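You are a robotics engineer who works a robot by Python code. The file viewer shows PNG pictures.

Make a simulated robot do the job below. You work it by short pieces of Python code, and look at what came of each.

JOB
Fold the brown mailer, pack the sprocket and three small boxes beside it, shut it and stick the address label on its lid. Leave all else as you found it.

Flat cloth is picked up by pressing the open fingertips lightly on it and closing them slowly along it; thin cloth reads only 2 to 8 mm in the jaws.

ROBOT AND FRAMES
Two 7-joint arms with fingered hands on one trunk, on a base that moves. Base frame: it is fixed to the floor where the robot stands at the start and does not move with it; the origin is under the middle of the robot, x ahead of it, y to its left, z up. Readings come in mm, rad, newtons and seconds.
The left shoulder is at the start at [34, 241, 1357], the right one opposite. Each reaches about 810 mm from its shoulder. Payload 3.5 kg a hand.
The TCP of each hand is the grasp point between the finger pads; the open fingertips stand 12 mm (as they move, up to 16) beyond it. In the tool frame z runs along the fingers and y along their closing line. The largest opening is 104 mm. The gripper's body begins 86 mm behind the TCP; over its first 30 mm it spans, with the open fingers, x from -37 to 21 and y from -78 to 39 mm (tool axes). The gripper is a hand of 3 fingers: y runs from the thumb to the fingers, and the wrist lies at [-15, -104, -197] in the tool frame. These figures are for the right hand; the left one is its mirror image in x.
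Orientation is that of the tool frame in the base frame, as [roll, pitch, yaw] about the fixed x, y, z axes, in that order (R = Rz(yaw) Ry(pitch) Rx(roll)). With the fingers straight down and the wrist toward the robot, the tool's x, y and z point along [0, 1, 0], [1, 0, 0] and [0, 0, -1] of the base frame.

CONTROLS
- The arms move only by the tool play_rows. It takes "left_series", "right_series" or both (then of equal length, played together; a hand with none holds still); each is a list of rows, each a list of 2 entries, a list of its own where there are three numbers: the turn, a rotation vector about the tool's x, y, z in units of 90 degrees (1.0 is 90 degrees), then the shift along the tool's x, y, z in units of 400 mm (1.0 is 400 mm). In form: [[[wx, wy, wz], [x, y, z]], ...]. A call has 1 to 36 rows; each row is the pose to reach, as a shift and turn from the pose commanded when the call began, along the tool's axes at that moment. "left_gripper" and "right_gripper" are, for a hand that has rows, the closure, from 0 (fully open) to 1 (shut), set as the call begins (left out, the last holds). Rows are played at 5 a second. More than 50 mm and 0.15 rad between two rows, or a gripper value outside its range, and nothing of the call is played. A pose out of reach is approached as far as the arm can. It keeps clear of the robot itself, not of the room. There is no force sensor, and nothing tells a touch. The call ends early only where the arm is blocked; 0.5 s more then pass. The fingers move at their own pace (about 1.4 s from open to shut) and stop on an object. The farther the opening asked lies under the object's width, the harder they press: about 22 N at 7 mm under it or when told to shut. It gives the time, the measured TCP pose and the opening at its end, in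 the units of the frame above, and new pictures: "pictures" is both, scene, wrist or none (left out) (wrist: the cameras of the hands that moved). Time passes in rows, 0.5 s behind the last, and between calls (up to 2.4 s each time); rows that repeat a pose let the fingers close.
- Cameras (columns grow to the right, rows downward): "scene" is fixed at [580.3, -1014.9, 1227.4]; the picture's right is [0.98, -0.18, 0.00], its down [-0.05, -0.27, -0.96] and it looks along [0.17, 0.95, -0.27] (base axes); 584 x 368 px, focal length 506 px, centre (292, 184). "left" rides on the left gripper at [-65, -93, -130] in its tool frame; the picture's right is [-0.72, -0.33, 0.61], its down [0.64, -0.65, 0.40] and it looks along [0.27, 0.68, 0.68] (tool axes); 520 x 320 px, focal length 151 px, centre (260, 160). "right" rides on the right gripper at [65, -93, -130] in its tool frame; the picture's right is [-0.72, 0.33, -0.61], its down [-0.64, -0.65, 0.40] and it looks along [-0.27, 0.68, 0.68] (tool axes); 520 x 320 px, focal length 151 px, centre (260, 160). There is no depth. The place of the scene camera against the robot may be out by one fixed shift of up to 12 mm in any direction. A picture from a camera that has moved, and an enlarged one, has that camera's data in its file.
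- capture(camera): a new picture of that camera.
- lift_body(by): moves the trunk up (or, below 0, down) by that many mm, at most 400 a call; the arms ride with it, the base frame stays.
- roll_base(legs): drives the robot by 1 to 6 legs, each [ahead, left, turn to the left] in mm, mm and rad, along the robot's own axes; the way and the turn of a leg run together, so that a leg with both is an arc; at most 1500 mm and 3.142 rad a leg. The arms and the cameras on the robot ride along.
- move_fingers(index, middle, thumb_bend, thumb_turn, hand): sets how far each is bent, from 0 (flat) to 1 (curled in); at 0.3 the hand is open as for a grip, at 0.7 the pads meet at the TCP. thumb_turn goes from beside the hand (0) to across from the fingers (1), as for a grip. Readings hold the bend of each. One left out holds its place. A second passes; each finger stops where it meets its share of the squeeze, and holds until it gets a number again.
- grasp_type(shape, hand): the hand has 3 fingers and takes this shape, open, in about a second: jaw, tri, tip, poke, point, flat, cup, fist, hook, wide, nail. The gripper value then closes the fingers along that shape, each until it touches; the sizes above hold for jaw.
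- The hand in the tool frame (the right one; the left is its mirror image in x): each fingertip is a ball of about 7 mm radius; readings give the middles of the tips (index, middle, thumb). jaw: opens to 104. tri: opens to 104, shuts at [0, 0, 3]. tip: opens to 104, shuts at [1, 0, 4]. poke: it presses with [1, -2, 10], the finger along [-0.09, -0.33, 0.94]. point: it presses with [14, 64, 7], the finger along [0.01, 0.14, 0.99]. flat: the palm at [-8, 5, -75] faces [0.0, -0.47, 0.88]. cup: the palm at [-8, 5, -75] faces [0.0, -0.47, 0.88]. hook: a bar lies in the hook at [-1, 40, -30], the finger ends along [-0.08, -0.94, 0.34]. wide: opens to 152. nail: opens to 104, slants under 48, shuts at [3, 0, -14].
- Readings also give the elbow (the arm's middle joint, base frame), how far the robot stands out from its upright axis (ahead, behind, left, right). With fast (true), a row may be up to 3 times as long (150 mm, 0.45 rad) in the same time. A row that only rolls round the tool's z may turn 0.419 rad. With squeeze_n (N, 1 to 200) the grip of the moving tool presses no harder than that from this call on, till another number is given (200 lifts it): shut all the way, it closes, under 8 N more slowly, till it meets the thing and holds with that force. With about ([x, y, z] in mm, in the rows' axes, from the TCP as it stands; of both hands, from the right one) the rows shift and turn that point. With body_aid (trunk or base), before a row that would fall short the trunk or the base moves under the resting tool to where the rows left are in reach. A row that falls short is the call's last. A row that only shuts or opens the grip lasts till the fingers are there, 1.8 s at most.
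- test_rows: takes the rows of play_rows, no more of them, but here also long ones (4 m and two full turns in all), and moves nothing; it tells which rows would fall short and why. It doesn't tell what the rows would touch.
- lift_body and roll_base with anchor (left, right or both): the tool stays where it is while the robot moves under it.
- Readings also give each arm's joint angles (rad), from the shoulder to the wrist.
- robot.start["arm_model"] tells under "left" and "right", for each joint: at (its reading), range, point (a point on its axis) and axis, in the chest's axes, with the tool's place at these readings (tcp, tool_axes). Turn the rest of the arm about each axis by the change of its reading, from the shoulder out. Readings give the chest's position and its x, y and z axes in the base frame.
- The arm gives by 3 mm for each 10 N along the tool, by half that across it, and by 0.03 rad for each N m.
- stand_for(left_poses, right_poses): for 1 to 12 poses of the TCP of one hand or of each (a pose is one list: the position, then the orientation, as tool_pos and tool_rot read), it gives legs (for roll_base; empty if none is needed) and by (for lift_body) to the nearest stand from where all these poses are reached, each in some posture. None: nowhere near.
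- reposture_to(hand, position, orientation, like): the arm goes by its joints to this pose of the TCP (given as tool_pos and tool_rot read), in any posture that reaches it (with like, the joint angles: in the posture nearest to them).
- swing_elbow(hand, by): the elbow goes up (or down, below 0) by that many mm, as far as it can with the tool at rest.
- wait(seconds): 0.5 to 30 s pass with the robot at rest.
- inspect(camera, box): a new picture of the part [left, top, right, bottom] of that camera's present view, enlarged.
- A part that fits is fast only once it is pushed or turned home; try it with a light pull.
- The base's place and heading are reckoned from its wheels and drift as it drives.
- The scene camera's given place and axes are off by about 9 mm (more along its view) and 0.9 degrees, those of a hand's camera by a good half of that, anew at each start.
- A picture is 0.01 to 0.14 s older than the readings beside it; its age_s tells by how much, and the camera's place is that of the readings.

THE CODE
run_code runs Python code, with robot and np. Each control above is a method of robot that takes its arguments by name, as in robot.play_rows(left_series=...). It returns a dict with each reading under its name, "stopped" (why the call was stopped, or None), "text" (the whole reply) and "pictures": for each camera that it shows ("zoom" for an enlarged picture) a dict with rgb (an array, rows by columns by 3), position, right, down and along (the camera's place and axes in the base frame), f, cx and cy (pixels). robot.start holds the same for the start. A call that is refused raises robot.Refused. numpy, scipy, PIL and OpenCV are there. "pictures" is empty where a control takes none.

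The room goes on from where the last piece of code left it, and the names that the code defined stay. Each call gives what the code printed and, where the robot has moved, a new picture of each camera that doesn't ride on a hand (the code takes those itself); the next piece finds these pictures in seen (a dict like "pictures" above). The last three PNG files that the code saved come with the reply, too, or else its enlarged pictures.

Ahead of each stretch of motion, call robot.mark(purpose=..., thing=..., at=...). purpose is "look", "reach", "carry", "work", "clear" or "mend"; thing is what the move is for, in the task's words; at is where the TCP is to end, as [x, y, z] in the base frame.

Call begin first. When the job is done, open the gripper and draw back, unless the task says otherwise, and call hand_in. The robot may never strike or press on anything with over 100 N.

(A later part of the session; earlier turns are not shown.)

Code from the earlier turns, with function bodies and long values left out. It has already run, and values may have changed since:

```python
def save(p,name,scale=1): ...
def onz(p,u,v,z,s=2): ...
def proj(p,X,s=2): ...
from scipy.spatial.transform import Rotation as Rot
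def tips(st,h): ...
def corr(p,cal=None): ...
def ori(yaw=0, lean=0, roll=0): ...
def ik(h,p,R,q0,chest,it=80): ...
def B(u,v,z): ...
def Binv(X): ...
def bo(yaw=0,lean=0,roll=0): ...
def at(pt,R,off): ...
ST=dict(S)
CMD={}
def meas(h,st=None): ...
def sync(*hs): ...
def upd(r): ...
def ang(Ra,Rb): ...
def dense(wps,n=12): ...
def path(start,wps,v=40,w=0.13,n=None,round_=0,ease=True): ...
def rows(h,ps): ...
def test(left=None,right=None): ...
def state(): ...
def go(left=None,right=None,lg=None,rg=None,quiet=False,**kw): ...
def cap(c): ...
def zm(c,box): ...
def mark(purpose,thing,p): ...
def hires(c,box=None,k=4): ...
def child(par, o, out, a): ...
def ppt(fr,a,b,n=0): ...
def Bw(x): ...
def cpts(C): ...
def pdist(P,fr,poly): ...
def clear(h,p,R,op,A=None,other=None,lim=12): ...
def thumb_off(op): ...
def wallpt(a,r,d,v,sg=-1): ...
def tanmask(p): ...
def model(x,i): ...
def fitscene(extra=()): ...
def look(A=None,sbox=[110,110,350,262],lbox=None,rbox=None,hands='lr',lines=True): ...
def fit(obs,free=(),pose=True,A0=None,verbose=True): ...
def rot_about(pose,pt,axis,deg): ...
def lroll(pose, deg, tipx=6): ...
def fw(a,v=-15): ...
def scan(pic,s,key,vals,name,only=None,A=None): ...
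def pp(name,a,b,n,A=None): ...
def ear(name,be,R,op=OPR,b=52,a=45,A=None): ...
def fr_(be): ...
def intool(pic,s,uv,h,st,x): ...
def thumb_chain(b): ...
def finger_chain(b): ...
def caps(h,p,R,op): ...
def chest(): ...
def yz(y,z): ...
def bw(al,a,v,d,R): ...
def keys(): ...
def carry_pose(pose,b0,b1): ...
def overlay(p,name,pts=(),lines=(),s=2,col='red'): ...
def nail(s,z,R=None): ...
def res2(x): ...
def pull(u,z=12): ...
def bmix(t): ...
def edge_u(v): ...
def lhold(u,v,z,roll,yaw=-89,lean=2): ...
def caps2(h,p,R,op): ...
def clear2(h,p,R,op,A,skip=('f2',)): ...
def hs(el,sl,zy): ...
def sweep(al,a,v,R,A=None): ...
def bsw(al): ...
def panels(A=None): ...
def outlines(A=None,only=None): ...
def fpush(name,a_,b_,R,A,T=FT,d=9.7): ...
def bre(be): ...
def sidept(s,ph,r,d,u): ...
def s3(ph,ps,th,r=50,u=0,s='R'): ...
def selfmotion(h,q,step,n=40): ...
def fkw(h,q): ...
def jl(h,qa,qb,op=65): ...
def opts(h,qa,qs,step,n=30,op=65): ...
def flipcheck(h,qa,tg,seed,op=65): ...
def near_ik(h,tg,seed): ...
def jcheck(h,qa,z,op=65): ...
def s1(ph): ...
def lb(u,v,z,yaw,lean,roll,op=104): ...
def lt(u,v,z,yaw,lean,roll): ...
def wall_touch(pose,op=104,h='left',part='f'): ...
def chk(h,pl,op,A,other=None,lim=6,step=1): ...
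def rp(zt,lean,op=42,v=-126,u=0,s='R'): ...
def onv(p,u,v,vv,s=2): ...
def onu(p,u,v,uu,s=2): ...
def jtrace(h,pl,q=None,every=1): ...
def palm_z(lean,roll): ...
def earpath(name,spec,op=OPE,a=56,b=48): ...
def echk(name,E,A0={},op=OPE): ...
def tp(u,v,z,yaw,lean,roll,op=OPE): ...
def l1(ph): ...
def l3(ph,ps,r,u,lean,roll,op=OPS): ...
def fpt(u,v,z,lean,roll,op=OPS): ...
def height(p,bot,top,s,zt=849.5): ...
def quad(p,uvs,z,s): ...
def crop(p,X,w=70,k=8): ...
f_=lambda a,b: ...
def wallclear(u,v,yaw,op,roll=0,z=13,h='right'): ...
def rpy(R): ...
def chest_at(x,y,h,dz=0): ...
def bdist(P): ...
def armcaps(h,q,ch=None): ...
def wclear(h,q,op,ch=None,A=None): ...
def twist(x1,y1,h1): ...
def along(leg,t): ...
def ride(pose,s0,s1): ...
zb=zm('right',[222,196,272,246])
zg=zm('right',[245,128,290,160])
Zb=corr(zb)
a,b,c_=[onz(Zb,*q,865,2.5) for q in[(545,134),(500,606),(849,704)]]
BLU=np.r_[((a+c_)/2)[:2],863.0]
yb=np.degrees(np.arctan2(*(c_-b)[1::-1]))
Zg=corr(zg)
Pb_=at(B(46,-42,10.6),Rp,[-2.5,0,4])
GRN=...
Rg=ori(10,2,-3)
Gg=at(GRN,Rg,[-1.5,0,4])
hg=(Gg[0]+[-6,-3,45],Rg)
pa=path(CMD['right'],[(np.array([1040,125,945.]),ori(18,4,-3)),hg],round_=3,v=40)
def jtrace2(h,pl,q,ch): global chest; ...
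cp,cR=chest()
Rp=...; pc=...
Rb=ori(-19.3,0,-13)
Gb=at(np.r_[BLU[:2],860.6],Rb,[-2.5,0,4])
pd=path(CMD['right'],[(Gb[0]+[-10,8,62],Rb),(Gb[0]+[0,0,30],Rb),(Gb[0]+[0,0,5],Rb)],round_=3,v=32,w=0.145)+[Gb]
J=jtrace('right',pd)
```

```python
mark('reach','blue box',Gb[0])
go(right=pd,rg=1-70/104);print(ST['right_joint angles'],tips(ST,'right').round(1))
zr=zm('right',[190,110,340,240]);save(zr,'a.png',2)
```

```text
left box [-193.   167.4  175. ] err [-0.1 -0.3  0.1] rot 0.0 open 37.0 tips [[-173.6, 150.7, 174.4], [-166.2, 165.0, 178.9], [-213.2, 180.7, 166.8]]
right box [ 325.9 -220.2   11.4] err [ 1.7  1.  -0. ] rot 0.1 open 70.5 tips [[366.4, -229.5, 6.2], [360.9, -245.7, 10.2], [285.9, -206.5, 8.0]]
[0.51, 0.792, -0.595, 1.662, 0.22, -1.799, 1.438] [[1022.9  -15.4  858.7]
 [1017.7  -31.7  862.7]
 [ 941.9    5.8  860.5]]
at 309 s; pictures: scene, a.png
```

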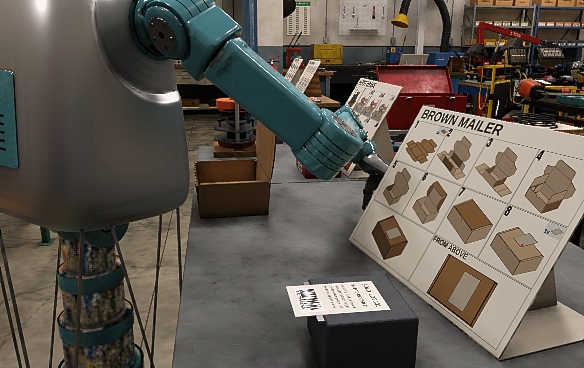

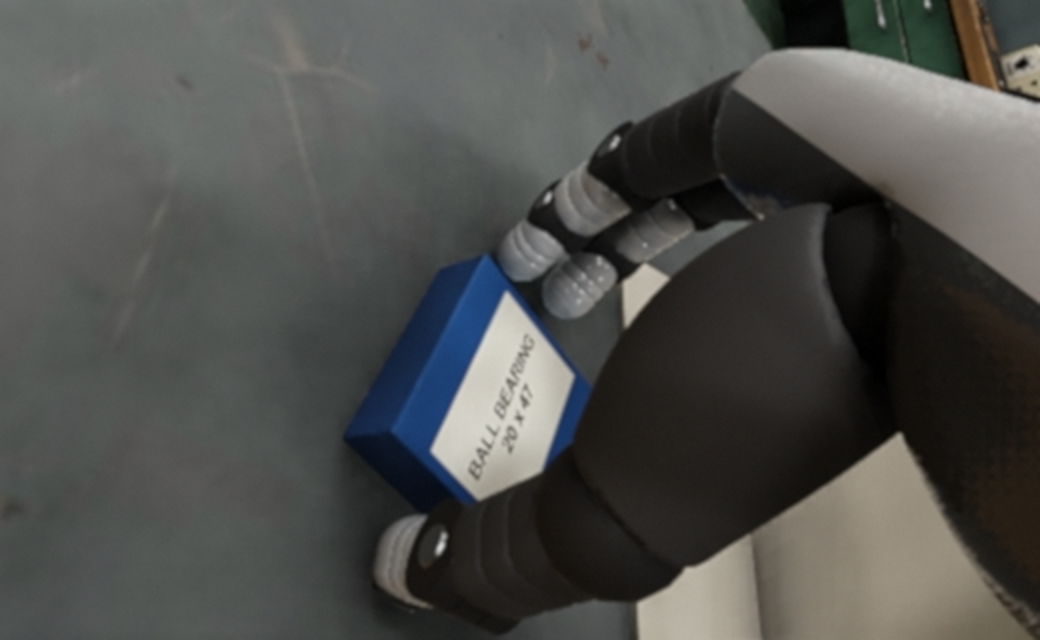

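```python
go(right=[Gb],rg=1);print(ST['right_fingertips'])
Rp=bo(88,0,-13)
if ST['right_opening']>44:
    mark('carry','blue box',B(46,-42,14))
    r=upd(robot.lift_body(by=130));sync();state();print(ST['chest position'],ST['right_joint angles'],ST['right_elbow'])
zr=zm('right',[190,110,340,240]);save(zr,'a.png',2)
P=look(hands='l',lines=True,sbox=[150,100,400,258],lbox=[150,20,380,220])
```

```text
left box [-193.   167.4  175. ] err [-0.1 -0.3  0.1] rot 0.1 open 37.0 tips [[-173.6, 150.7, 174.4], [-166.2, 165.0, 179.0], [-213.2, 180.7, 166.8]]
right box [ 325.5 -220.4   11.4] err [ 1.4  0.8 -0. ] rot 0.2 open 49.5 tips [[351.7, -225.5, 5.1], [349.8, -241.1, 10.4], [289.4, -207.5, 8.6]]
[[5.7, 26.3, 5.2], [-10.4, 30.0, 3.5], [0.0, -38.4, 2.8]]
left box [-191.6  165.8  304.2] err [0. 0. 0.] rot 0.0 open 37.0 tips [[-172.1, 149.1, 303.6], [-164.7, 163.3, 308.1], [-211.7, 179.1, 296.0]]
right box [ 324.9 -219.7  140.4] err [0. 0. 0.] rot 0.0 open 42.6 tips [[351.5, -223.1, 134.7], [344.3, -239.3, 140.2], [292.5, -206.6, 137.0]]
[363.9, -3.6, 1393.1] [0.377, 0.51, -0.248, 1.567, -0.127, -1.78, 1.121] [732.7, -173.0, 1151.1]
at 313 s; pictures: scene, c.png, a.png
```

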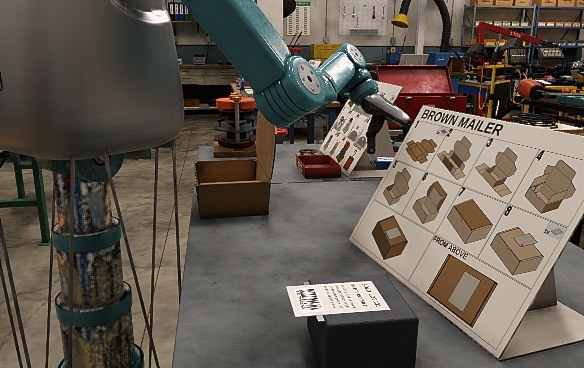

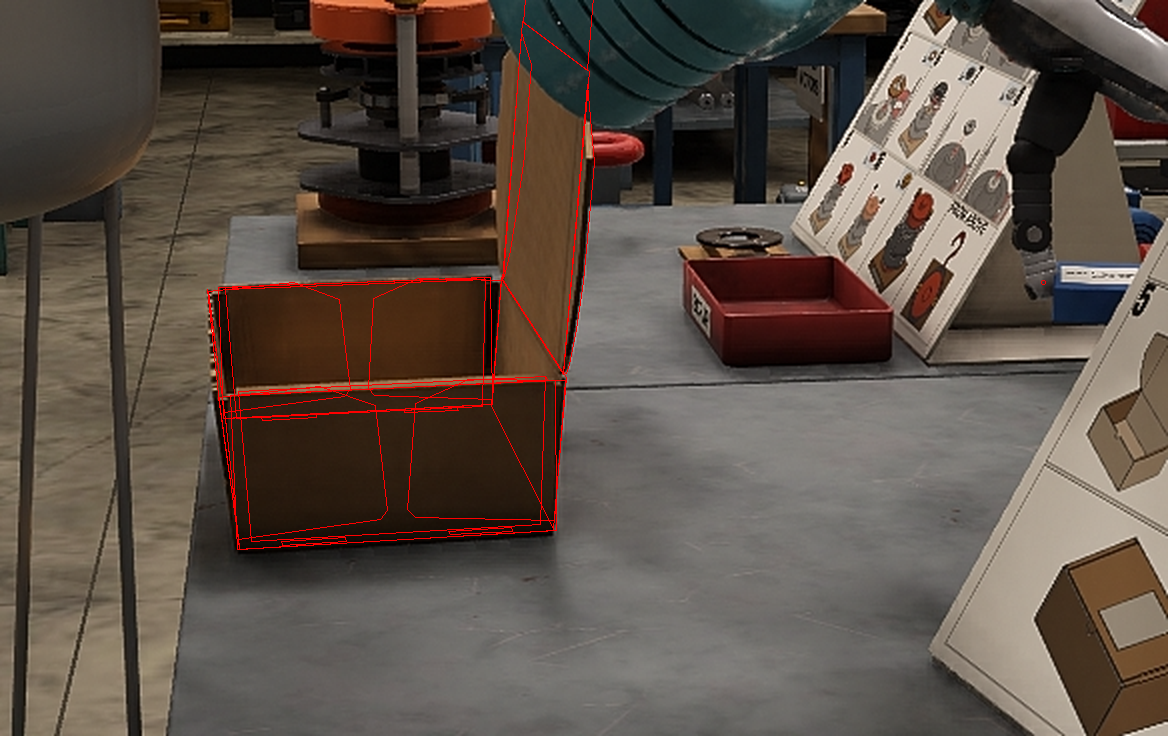

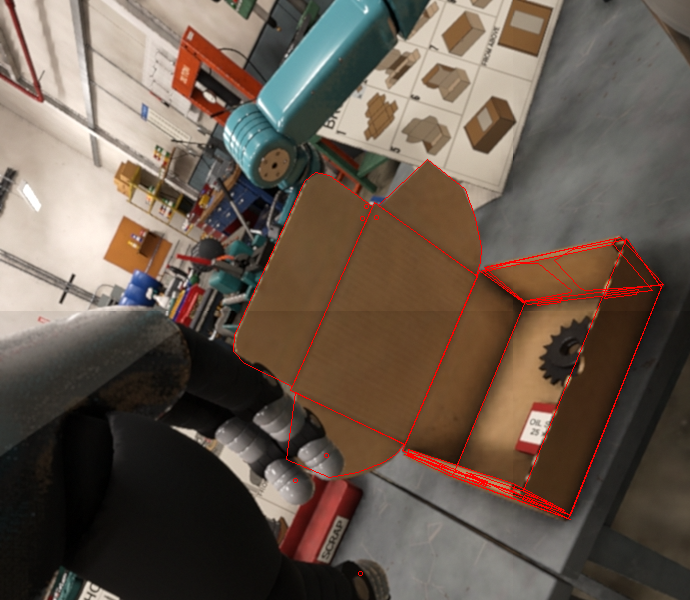

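```python
save(zr,'a.png',2);print(ST['right_fingertips'])
p0=CMD['right'];Pb_=at(B(46,-42,11.1),Rp,[-2.5,-3,4])
pc=path(p0,[(np.array([880,-40,975.]),ori(30,0,-13)),(np.array([790,-68,965.]),ori(62,0,-13)),(np.array([690,-55,968.]),ori(82,0,-12)),(B(8,-120,120),bo(88,0,-10)),(Pb_[0]+[-16,0,104],Rp)],round_=4,v=40,w=0.14)
dn=path(pc[-1],[(Pb_[0]+[0,0,40],Rp),(Pb_[0]+[0,0,7],Rp)],v=28,ease=False)+[Pb_]
J=jtrace('right',pc+dn)
for i,q in enumerate(J):
    if i%2==0 or i==len(J)-1: print(i,(pc+dn)[i][0].round(),q.round(1),wclear('right',q,52))
test(right=pc+dn)
```

```text
[[7.2, 26.1, 4.4], [-11.3, 25.1, 3.0], [1.7, -34.9, 2.8]]
0 [973.  -9. 991.] [ 0.3  0.5 -0.3  1.6 -0.1 -1.8  1.1] [(57, 'board', 'palm'), (91, 'tuck', 'fore')]
2 [941. -20. 986.] [ 0.1  0.6 -0.2  1.9 -0.  -1.6  1. ] [(55, 'board', 'f'), (71, 'tuck', 'cam')]
4 [909. -30. 980.] [-0.1  0.7 -0.2  2.   0.  -1.5  0.9] [(51, 'board', 'f'), (44, 'DR', 'cam')]
6 [877. -41. 975.] [-0.3  0.9 -0.2  2.2  0.1 -1.3  0.8] [(54, 'board', 'f'), (44, 'DR', 'cam')]
8 [833. -55. 970.] [-0.5  1.  -0.2  2.3  0.1 -1.   0.8] [(73, 'board', 'f'), (74, 'DR', 'palm')]
10 [790. -68. 965.] [-0.7  1.1 -0.1  2.3  0.  -0.8  0.8] [(104, 'board', 'f'), (53, 'DR', 'palm')]
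12 [713. -58. 967.] [-0.8  1.1 -0.2  2.4 -0.1 -0.7  0.6] [(179, 'board', 'f'), (30, 'DR', 'f')]
14 [680.  -2. 970.] [-0.5  1.  -0.5  2.4  0.  -0.9  0.4] [(223, 'board', 't2'), (33, 'DR', 'f')]
16 [665.  74. 972.] [-0.2  0.7 -0.6  2.4  0.2 -1.1  0.2] [(265, 'board', 't2'), (28, 'R1', 'f')]
18 [675. 149. 971.] [ 0.1  0.5 -0.7  2.2  0.2 -1.2  0.1] [(248, 'board', 'fore'), (32, 'R1', 't2')]
20 [685. 168. 947.] [ 0.1  0.5 -0.7  2.1  0.1 -1.1  0.1] [(239, 'board', 'fore'), (30, 'R2', 't2')]
22 [695. 168. 899.] [ 0.1  0.5 -0.7  1.9  0.1 -1.   0. ] [(232, 'board', 'fore'), (14, 'R2', 't0')]
24 [695. 168. 867.] [ 0.1  0.4 -0.8  1.8  0.1 -0.8  0. ] [(230, 'board', 'fore'), (1, 'base', 'f')]
every row is in reach
right fingertips at the last pose, as now bent (base frame): [[689.0, 194.0, 865.0], [707.0, 194.0, 870.0], [694.0, 133.0, 867.0]]
at 313 s; pictures: scene, a.png
```

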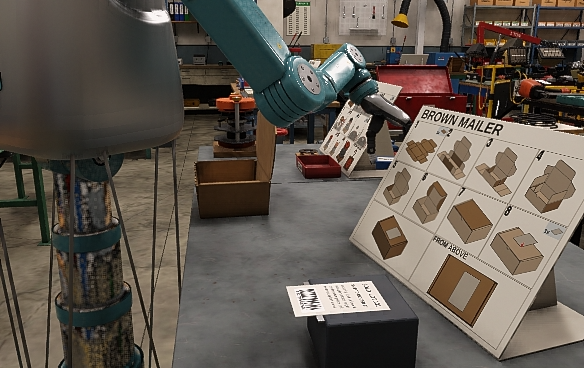

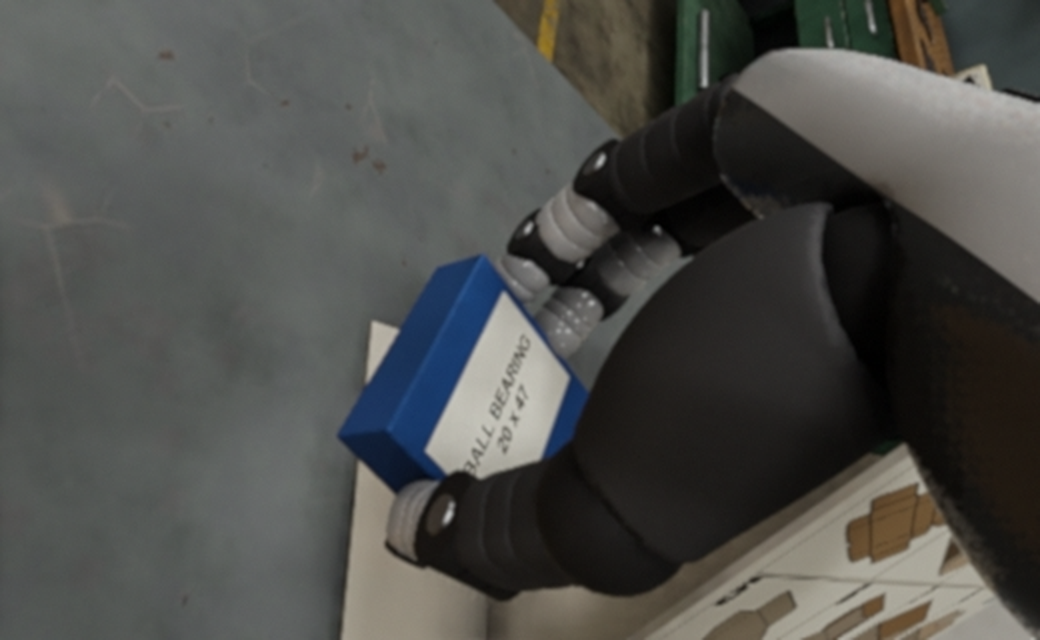

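```python
Zr=corr(zr);p,R=meas('right');zt=p[2]+1.1
a,b=onz(Zr,483,254,zt,2),onz(Zr,387,432,zt,2);e=(a-b)/np.linalg.norm(a-b);n=np.array([e[1],-e[0],0]);cen=(a+b)/2+n*25.5
offB=R.T@(cen-p);print(np.linalg.norm(a-b),np.degrees(np.arctan2(e[1],e[0])),offB)
mark('carry','blue box',Pb_[0])
go(right=pc);q=np.array(ST['right_joint angles']);print(q,ST['right_elbow'],wclear('right',q,52),[wclear('right',x,52) for x in jtrace('right',dn)[-2:]])
zr=hires('right',[130,70,380,290],3);overlay(corr(zr),'a.png',[],outlines(only=['base'])+[[B(-21+40*np.cos(t),-46.5+40*np.sin(t),6) for t in np.linspace(0,6.284,40)]],s=1.4)
save(hires('left',[270,90,380,200],4),'b.png',2)
```

```text
52.10087970391111 -19.83852165145211 [-5.9 -1.8  0.2]
left box [-192.8  167.1  304.1] err [-1.3  1.3 -0.1] rot 0.1 open 37.0 tips [[-173.4, 150.4, 303.5], [-166.0, 164.7, 308.1], [-213.0, 180.4, 295.9]]
right box [ 26.  -37.6 120.9] err [-0.8  0.9  2.5] rot 0.5 open 40.6 tips [[23.2, -11.1, 116.5], [38.2, -12.0, 118.8], [23.5, -72.5, 117.9]]
[ 0.1  0.5 -0.8  2.1  0.2 -1.2  0.1] [674.7, -205.2, 1120.0] [(239, 'board', 'fore'), (41, 'lid', 'f')] [[(227, 'board', 'fore'), (8, 'R2', 't0')], [(227, 'board', 'fore'), (1, 'base', 'f')]]
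at 317 s; pictures: scene, a.png, b.png
```

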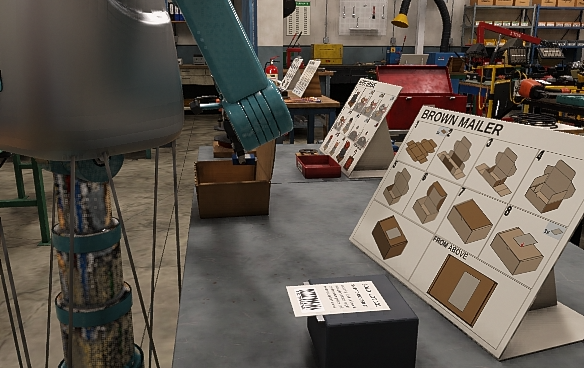

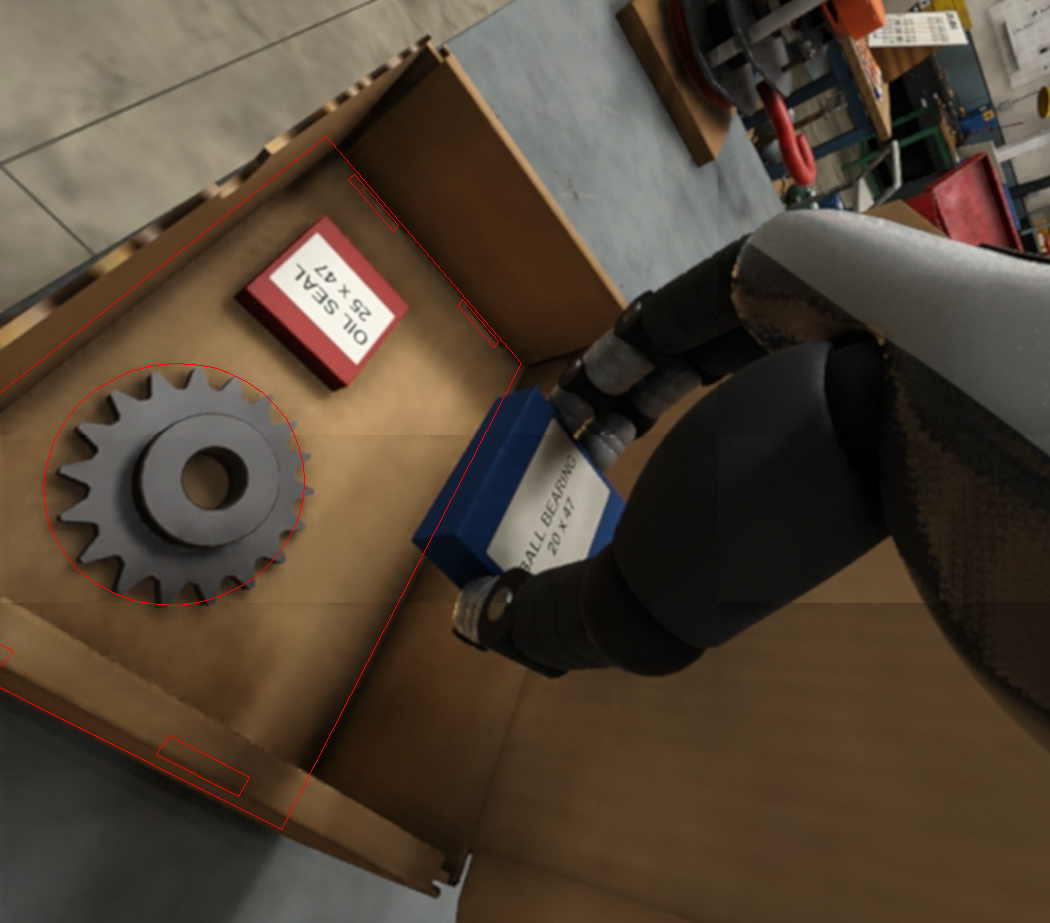

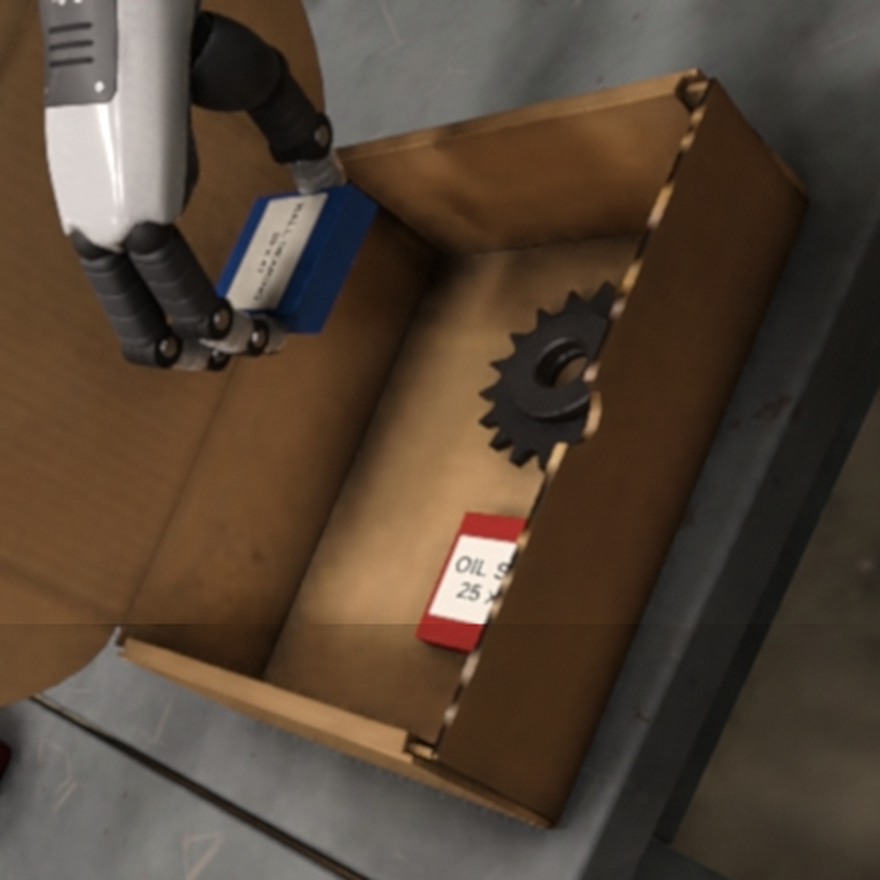

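```python
Z=corr(zr)
for nm,uv,z in[('bore',(214,478),14.2),('tooth',(314,491),6),('tooth',(312,457),6),('tooth',(306,526),6),('tooth',(286,560),6),('foot BL',(524,366),0),('foot FL',(345,146),0),('red',(409,307),11.4),('red',(345,387),11.4),('red',(327,216),11.4),('red',(241,289),11.4)]: print(nm,Binv(onz(Z,*uv,852.5+z,1.4)).round(1))
C=corr(cap('right'));u_=proj(C,B(55,-45,0),1);z2=zm('right',[u_[0]-40,u_[1]-30,u_[0]+40,u_[1]+30])
z2['rgb']=np.clip(np.asarray(z2['rgb']).astype(float)*1.8,0,255)
overlay(corr(z2),'a.png',[],[[B(u,-100,0),B(u,0,0)] for u in(70,80)],s=2.5)
```

```text
bore [-17.6 -45.1  14.2]
tooth [ 16.3 -23.    6. ]
tooth [  7.7 -13.1   6. ]
tooth [ 21.6 -35.4   6. ]
tooth [ 22.5 -49.5   6. ]
foot BL [ 79.3 117.3   0. ]
foot FL [-68.8 122.1   0. ]
red [ 0.7 72.1 11.4]
red [-0.4 16.6 11.4]
red [-52.2  72.6  11.4]
red [-54.1  16.3  11.4]
at 317 s; pictures: a.png
```

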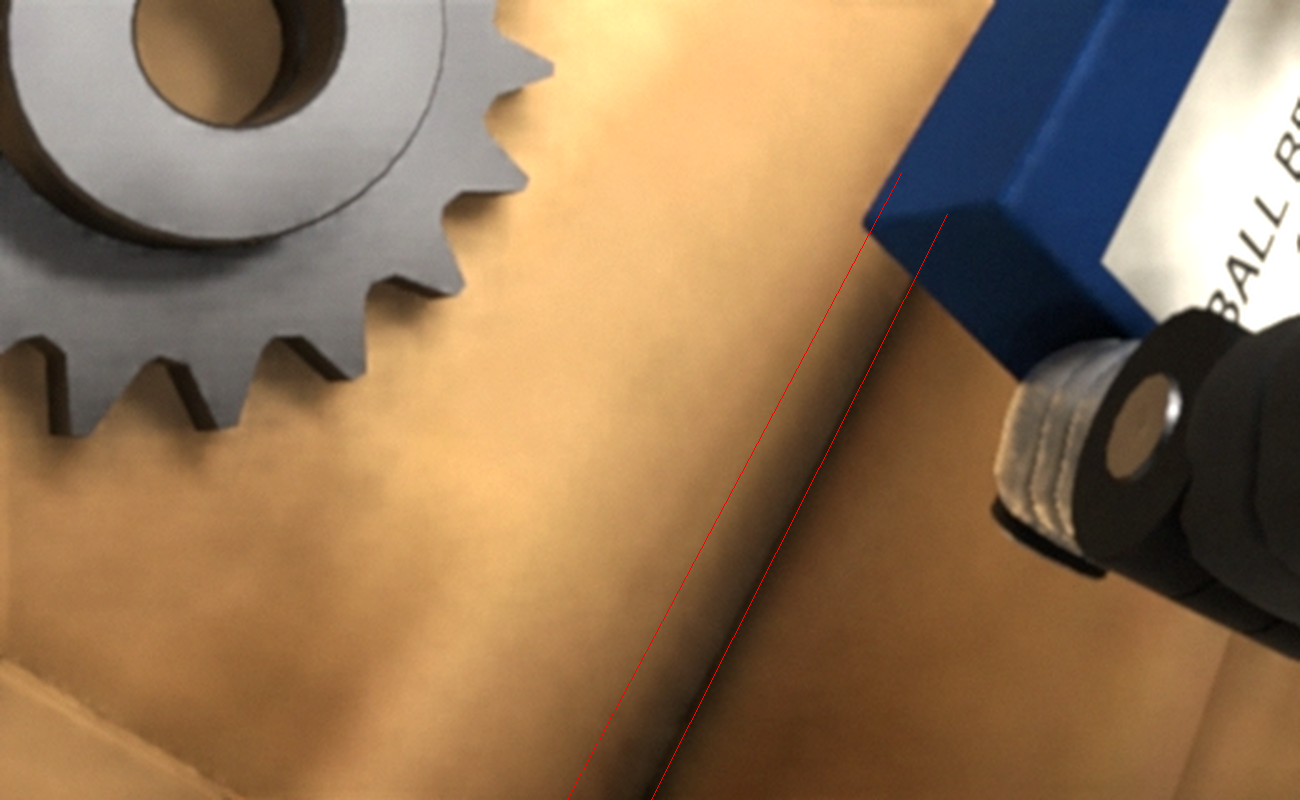

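```python
Rp=bo(90,0,-13);Pb_=at(B(50.8,-41,15),Rp,offB);Pb_[0][2]=866.6
dn=path(CMD['right'],[(Pb_[0]+[-2,0,45],Rp),(Pb_[0]+[0,0,8],Rp)],v=26,ease=False)+[(Pb_[0]+[0,0,3],Rp),Pb_]
print([wclear('right',x,52) for x in jtrace('right',dn)[-3:]])
mark('carry','blue box',Pb_[0])
go(right=dn)
save(hires('left',[270,90,380,200],4),'b.png',2)
zr=zm('right',[170,110,340,240]);zr['rgb']=np.clip(np.asarray(zr['rgb']).astype(float)*1.5,0,255);save(zr,'a.png',2)
```

```text
[[(223, 'board', 'fore'), (7, 'R2', 't0')], [(222, 'board', 'fore'), (4, 'base', 'f')], [(222, 'board', 'fore'), (1, 'base', 'f')]]
left box [-192.8  167.2  304.1] err [-1.3  1.4 -0.1] rot 0.1 open 37.0 tips [[-173.4, 150.5, 303.5], [-166.0, 164.8, 308.1], [-213.0, 180.5, 295.9]]
right box [ 41.6 -39.6  16.8] err [-3.4 -0.5  2.7] rot 0.5 open 40.6 tips [[37.9, -13.2, 12.4], [52.9, -13.5, 14.7], [42.5, -74.4, 13.7]]
at 319 s; pictures: scene, b.png, a.png
```

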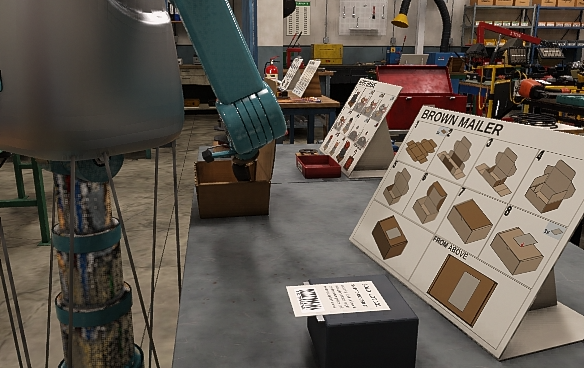

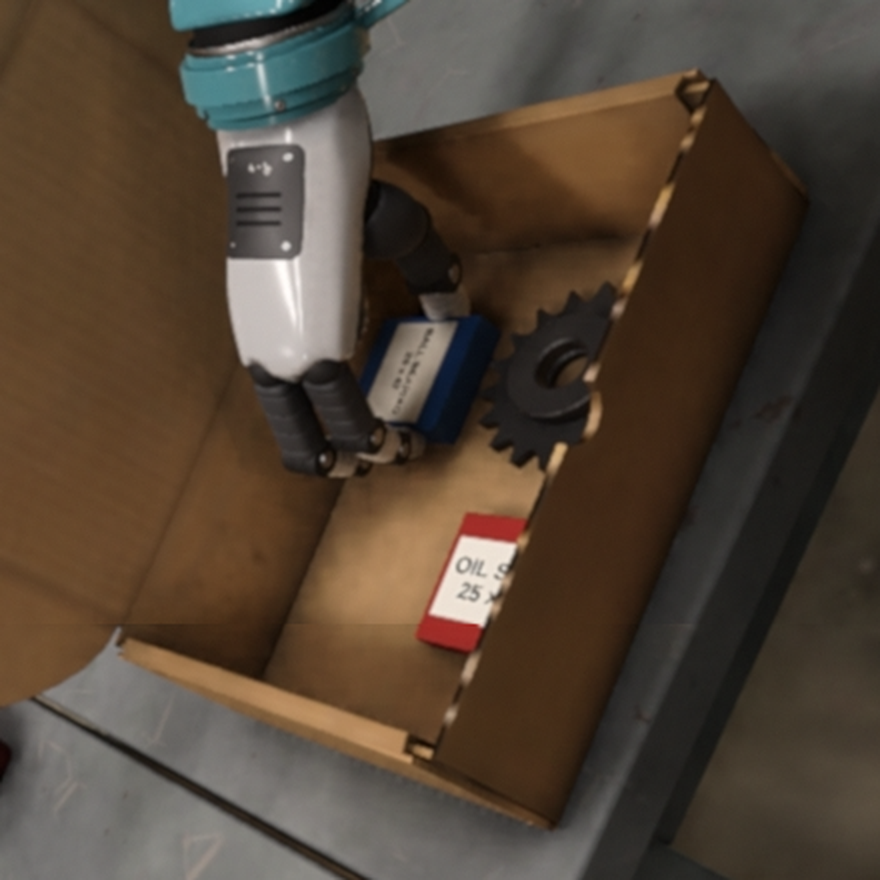

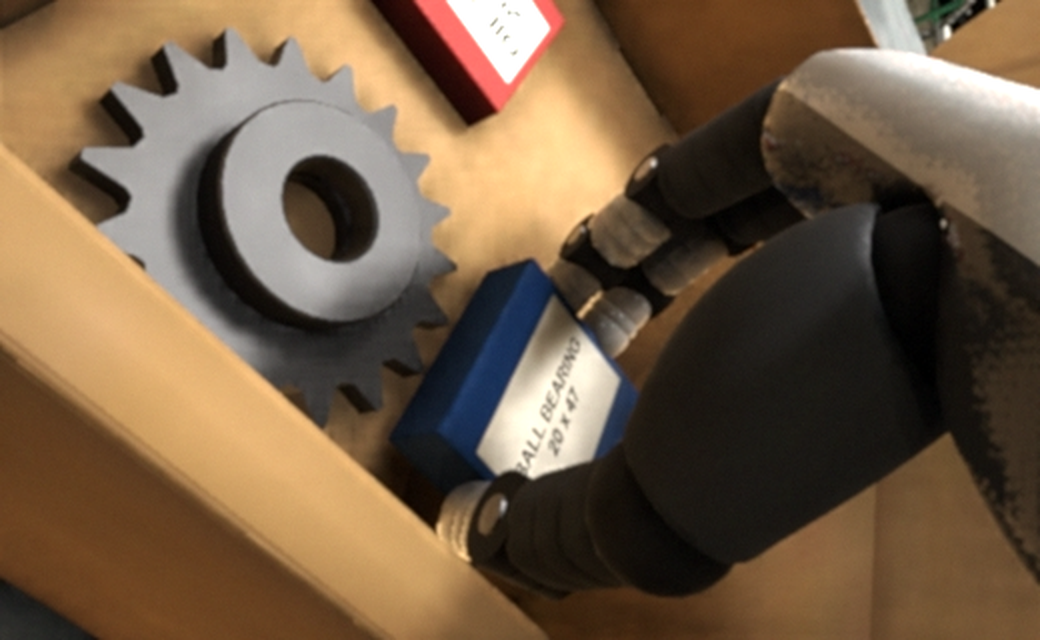

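```python
pf=(Pb_[0]+[0.5,0,-2.5],Rp)
go(right=[pf],quiet=True)
mark('clear','blue box',pf[0]+[-14,0,105])
go(right=[pf],rg=1-59/104)
UP=(np.array([1035,115,1085.]),ori(16,3,-3))
pb=path(pf,[(pf[0]+[-2,1,40],Rp),(pf[0]+[-16,0,106],Rp),(B(8,-120,122),bo(88,0,-10)),(np.array([690,-55,970.]),ori(82,0,-10)),(np.array([800,-65,972.]),ori(62,0,-8)),(np.array([900,-5,1010.]),ori(40,2,-5)),UP],round_=4,v=45,w=0.14)
J=jtrace('right',pb)
for i,q in enumerate(J):
    if i%2==0 or i==len(J)-1: print(i,pb[i][0].round(),q.round(1),wclear('right',q,59))
test(right=pb)
save(hires('left',[270,90,380,200],4),'b.png',2)
```

```text
left box [-192.8  167.2  304. ] err [-1.3  1.4 -0.2] rot 0.1 open 37.0 tips [[-173.4, 150.5, 303.4], [-166.0, 164.8, 308.0], [-213.0, 180.5, 295.8]]
right box [ 44.7 -39.7  15.3] err [-0.8 -0.6  3.7] rot 0.5 open 61.0 tips [[40.4, -2.8, 9.7], [55.0, -3.5, 13.2], [45.6, -79.9, 13.1]]
0 [697. 168. 885.] [ 0.1  0.5 -0.8  1.8  0.2 -0.9  0. ] [(223, 'board', 'fore'), (7, 'R2', 't0')]
2 [682. 168. 969.] [ 0.1  0.5 -0.8  2.1  0.2 -1.2  0.1] [(234, 'board', 'fore'), (38, 'lid', 'f')]
4 [662.  85. 974.] [-0.1  0.7 -0.7  2.4  0.2 -1.1  0.2] [(261, 'board', 'fore'), (37, 'R1', 'f')]
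6 [679.   2. 972.] [-0.4  1.  -0.5  2.5  0.1 -0.9  0.4] [(225, 'board', 't2'), (34, 'DR', 'f')]
8 [717. -57. 970.] [-0.8  1.2 -0.2  2.4 -0.1 -0.7  0.7] [(178, 'board', 'f'), (28, 'DR', 'f')]
10 [800. -65. 972.] [-0.8  1.3 -0.   2.3  0.1 -0.7  0.9] [(100, 'board', 'f'), (62, 'DR', 'palm')]
12 [869. -24. 998.] [-0.3  1.2 -0.2  2.2  0.3 -0.9  0.9] [(87, 'board', 'f'), (90, 'DR', 'cam')]
14 [ 932.   24. 1028.] [ 0.1  1.  -0.3  2.   0.4 -1.2  0.8] [(97, 'board', 't2'), (73, 'tuck', 'cam')]
16 [ 991.   76. 1061.] [ 0.4  0.8 -0.4  1.8  0.3 -1.4  0.8] [(133, 'board', 'wrist'), (95, 'tuck', 'cam')]
18 [1035.  115. 1085.] [ 0.7  0.6 -0.4  1.5  0.3 -1.4  0.8] [(132, 'board', 'fore'), (147, 'tuck', 'cam')]
every row is in reach
right fingertips at the last pose, as now bent (base frame): [[1070.0, 129.0, 1083.0], [1074.0, 114.0, 1084.0], [998.0, 102.0, 1081.0]]
at 321 s; pictures: scene, b.png
```

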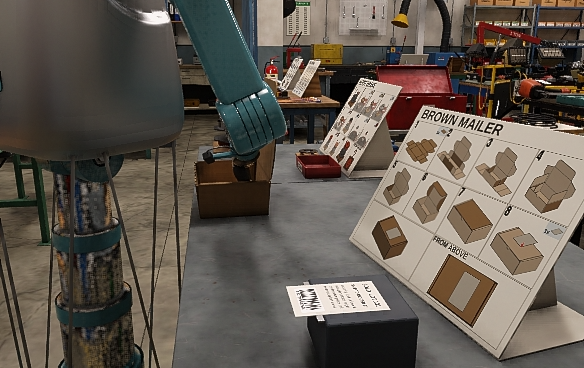

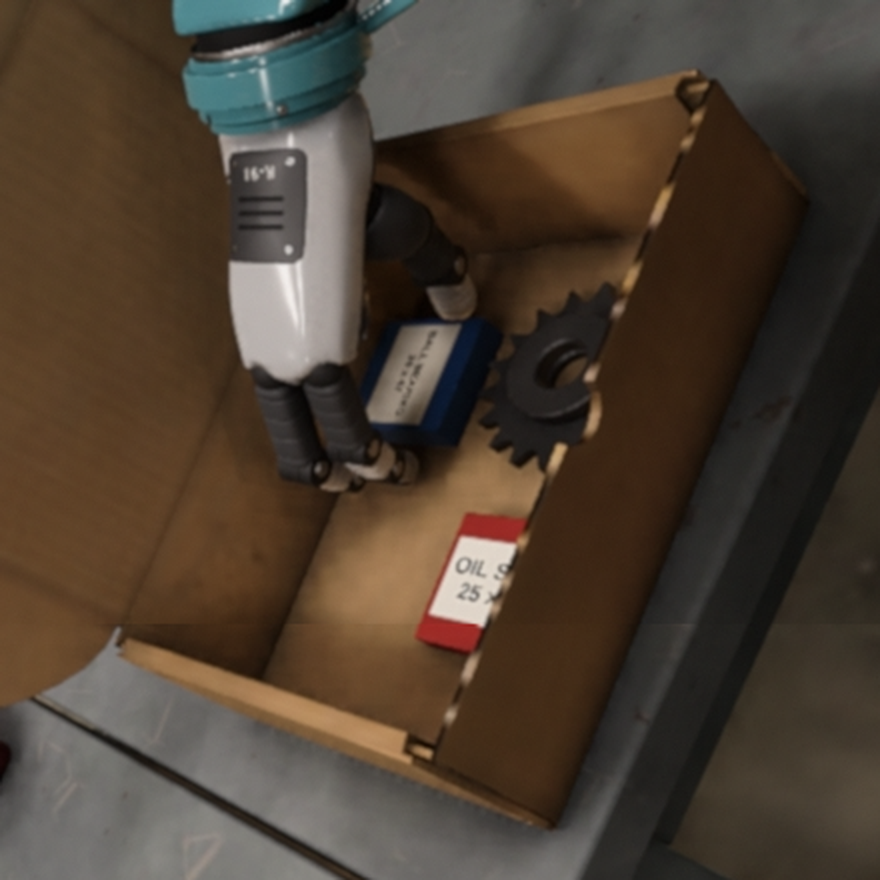

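```python
import inspect
state()
for p,R in pb: print(Binv(p).round(), p.round())
test(right=pb)
o=look(hands='r')
print(Gg,hg)
```

```text
left box [-192.8  167.2  304. ] err [-1.3  1.4 -0.2] rot 0.1 open 37.0 tips [[-173.4, 150.5, 303.4], [-166.0, 164.8, 308.0], [-213.0, 180.5, 295.8]]
right box [ 44.7 -39.7  15.3] err [-0.8 -0.6  3.7] rot 0.5 open 61.0 tips [[40.4, -2.8, 9.7], [55.0, -3.5, 13.2], [45.6, -79.9, 13.1]]
[ 44. -39.  33.] [697. 168. 885.]
[ 39. -38.  75.] [691. 169. 927.]
[ 30. -39. 116.] [682. 168. 969.]
[ 19. -80. 120.] [672. 127. 972.]
[   8. -121.  122.] [662.  85. 974.]
[  15. -163.  121.] [671.  44. 973.]
[  23. -205.  119.] [679.   2. 972.]
[  30. -247.  118.] [687. -40. 970.]
[  60. -265.  118.] [717. -57. 970.]
[ 101. -270.  119.] [759. -61. 971.]
[ 143. -274.  120.] [800. -65. 972.]
[ 178. -254.  133.] [835. -44. 985.]
[ 212. -234.  146.] [869. -24. 998.]
[ 247. -214.  159.] [ 903.   -2. 1012.]
[ 277. -188.  175.] [ 932.   24. 1028.]
[ 307. -163.  192.] [ 962.   50. 1044.]
[ 337. -138.  208.] [ 991.   76. 1061.]
[ 366. -112.  224.] [1020.  102. 1077.]
[381. -99. 232.] [1035.  115. 1085.]
every row is in reach
right fingertips at the last pose, as now bent (base frame): [[1070.0, 129.0, 1083.0], [1074.0, 114.0, 1084.0], [998.0, 102.0, 1081.0]]
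(array([1130.4,  193.9,  863.7]), array([[-0.2,  1. ,  0. ],
       [ 1. ,  0.2, -0. ],
       [-0.1,  0. , -1. ]])) (array([1124.4,  190.9,  908.7]), array([[-0.2,  1. ,  0. ],
       [ 1. ,  0.2, -0. ],
       [-0.1,  0. , -1. ]]))
at 321 s; pictures: scene, c.png, b.png
```

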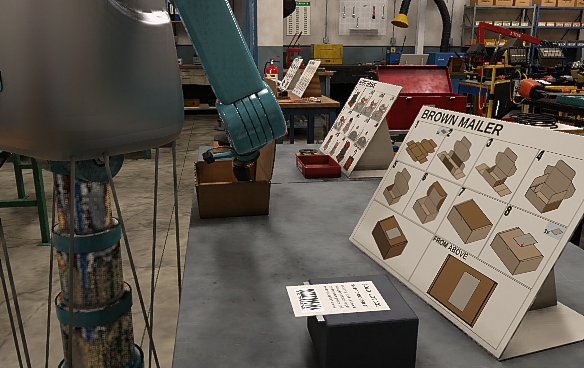

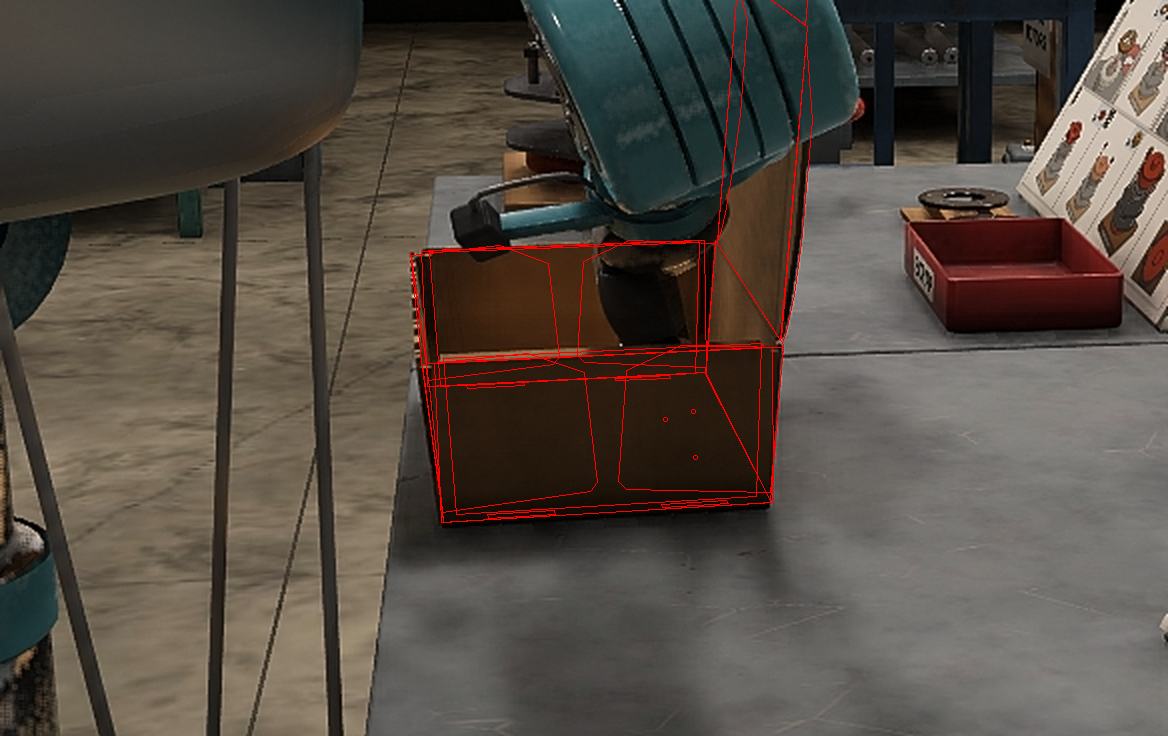

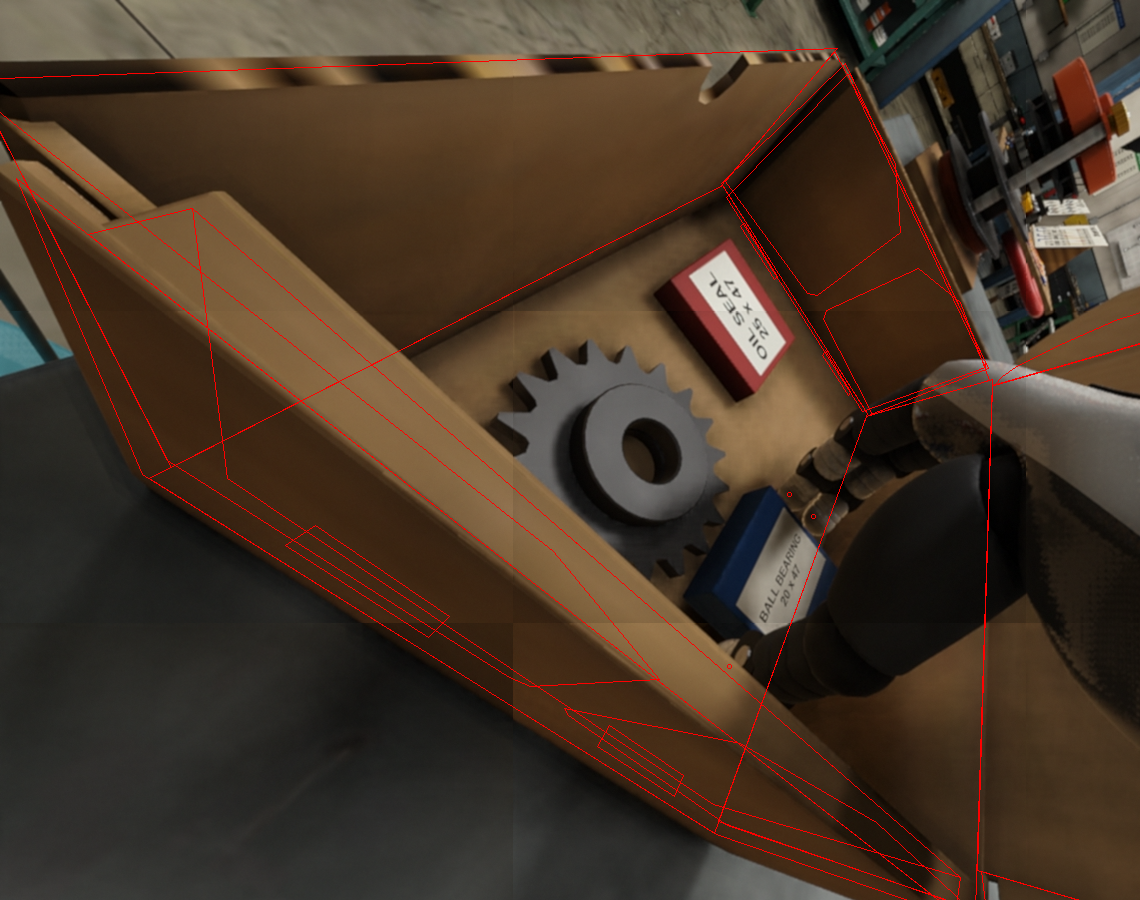

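```python
mark('reach','third small box (green)',pb[-1][0])
go(right=pb)
sync('right')
q=ST['right_joint angles'];print(np.round(q,2),chest()[0])
for dz in (0,-60,-120,-170):
    cp,cR=chest();print(dz,wclear('right',q,59,(cp+[0,0,dz],cR)),wclear('left',ST['left_joint angles'],37,(cp+[0,0,dz],cR)))
o=look(hands='r',rbox=[0,0,520,320])
```

```text
left box [-192.8  167.   304.1] err [-1.3  1.2 -0.1] rot 0.1 open 37.0 tips [[-173.4, 150.3, 303.5], [-166.0, 164.6, 308.1], [-213.0, 180.3, 295.9]]
right box [ 380.7 -101.3  232.7] err [-0.7 -1.9  0.2] rot 0.7 open 60.5 tips [[415.1, -86.5, 229.5], [419.1, -101.3, 230.4], [344.1, -110.6, 228.3]]
[ 0.7  0.6 -0.4  1.5  0.3 -1.4  0.8] [ 363.    -5.4 1394. ]
0 [(133, 'board', 'fore'), (149, 'tuck', 'cam')] [(647, 'board', 'f'), (240, 'F', 'f')]
-60 [(104, 'board', 'fore'), (126, 'tuck', 'fore')] [(628, 'board', 'f'), (185, 'F', 'f')]
-120 [(76, 'board', 'fore'), (106, 'DR', 'fore')] [(611, 'board', 'f'), (136, 'F', 'f')]
-170 [(52, 'board', 'fore'), (95, 'DR', 'fore')] [(596, 'board', 'f'), (100, 'F', 'f')]
at 325 s; pictures: scene, c.png, b.png
```

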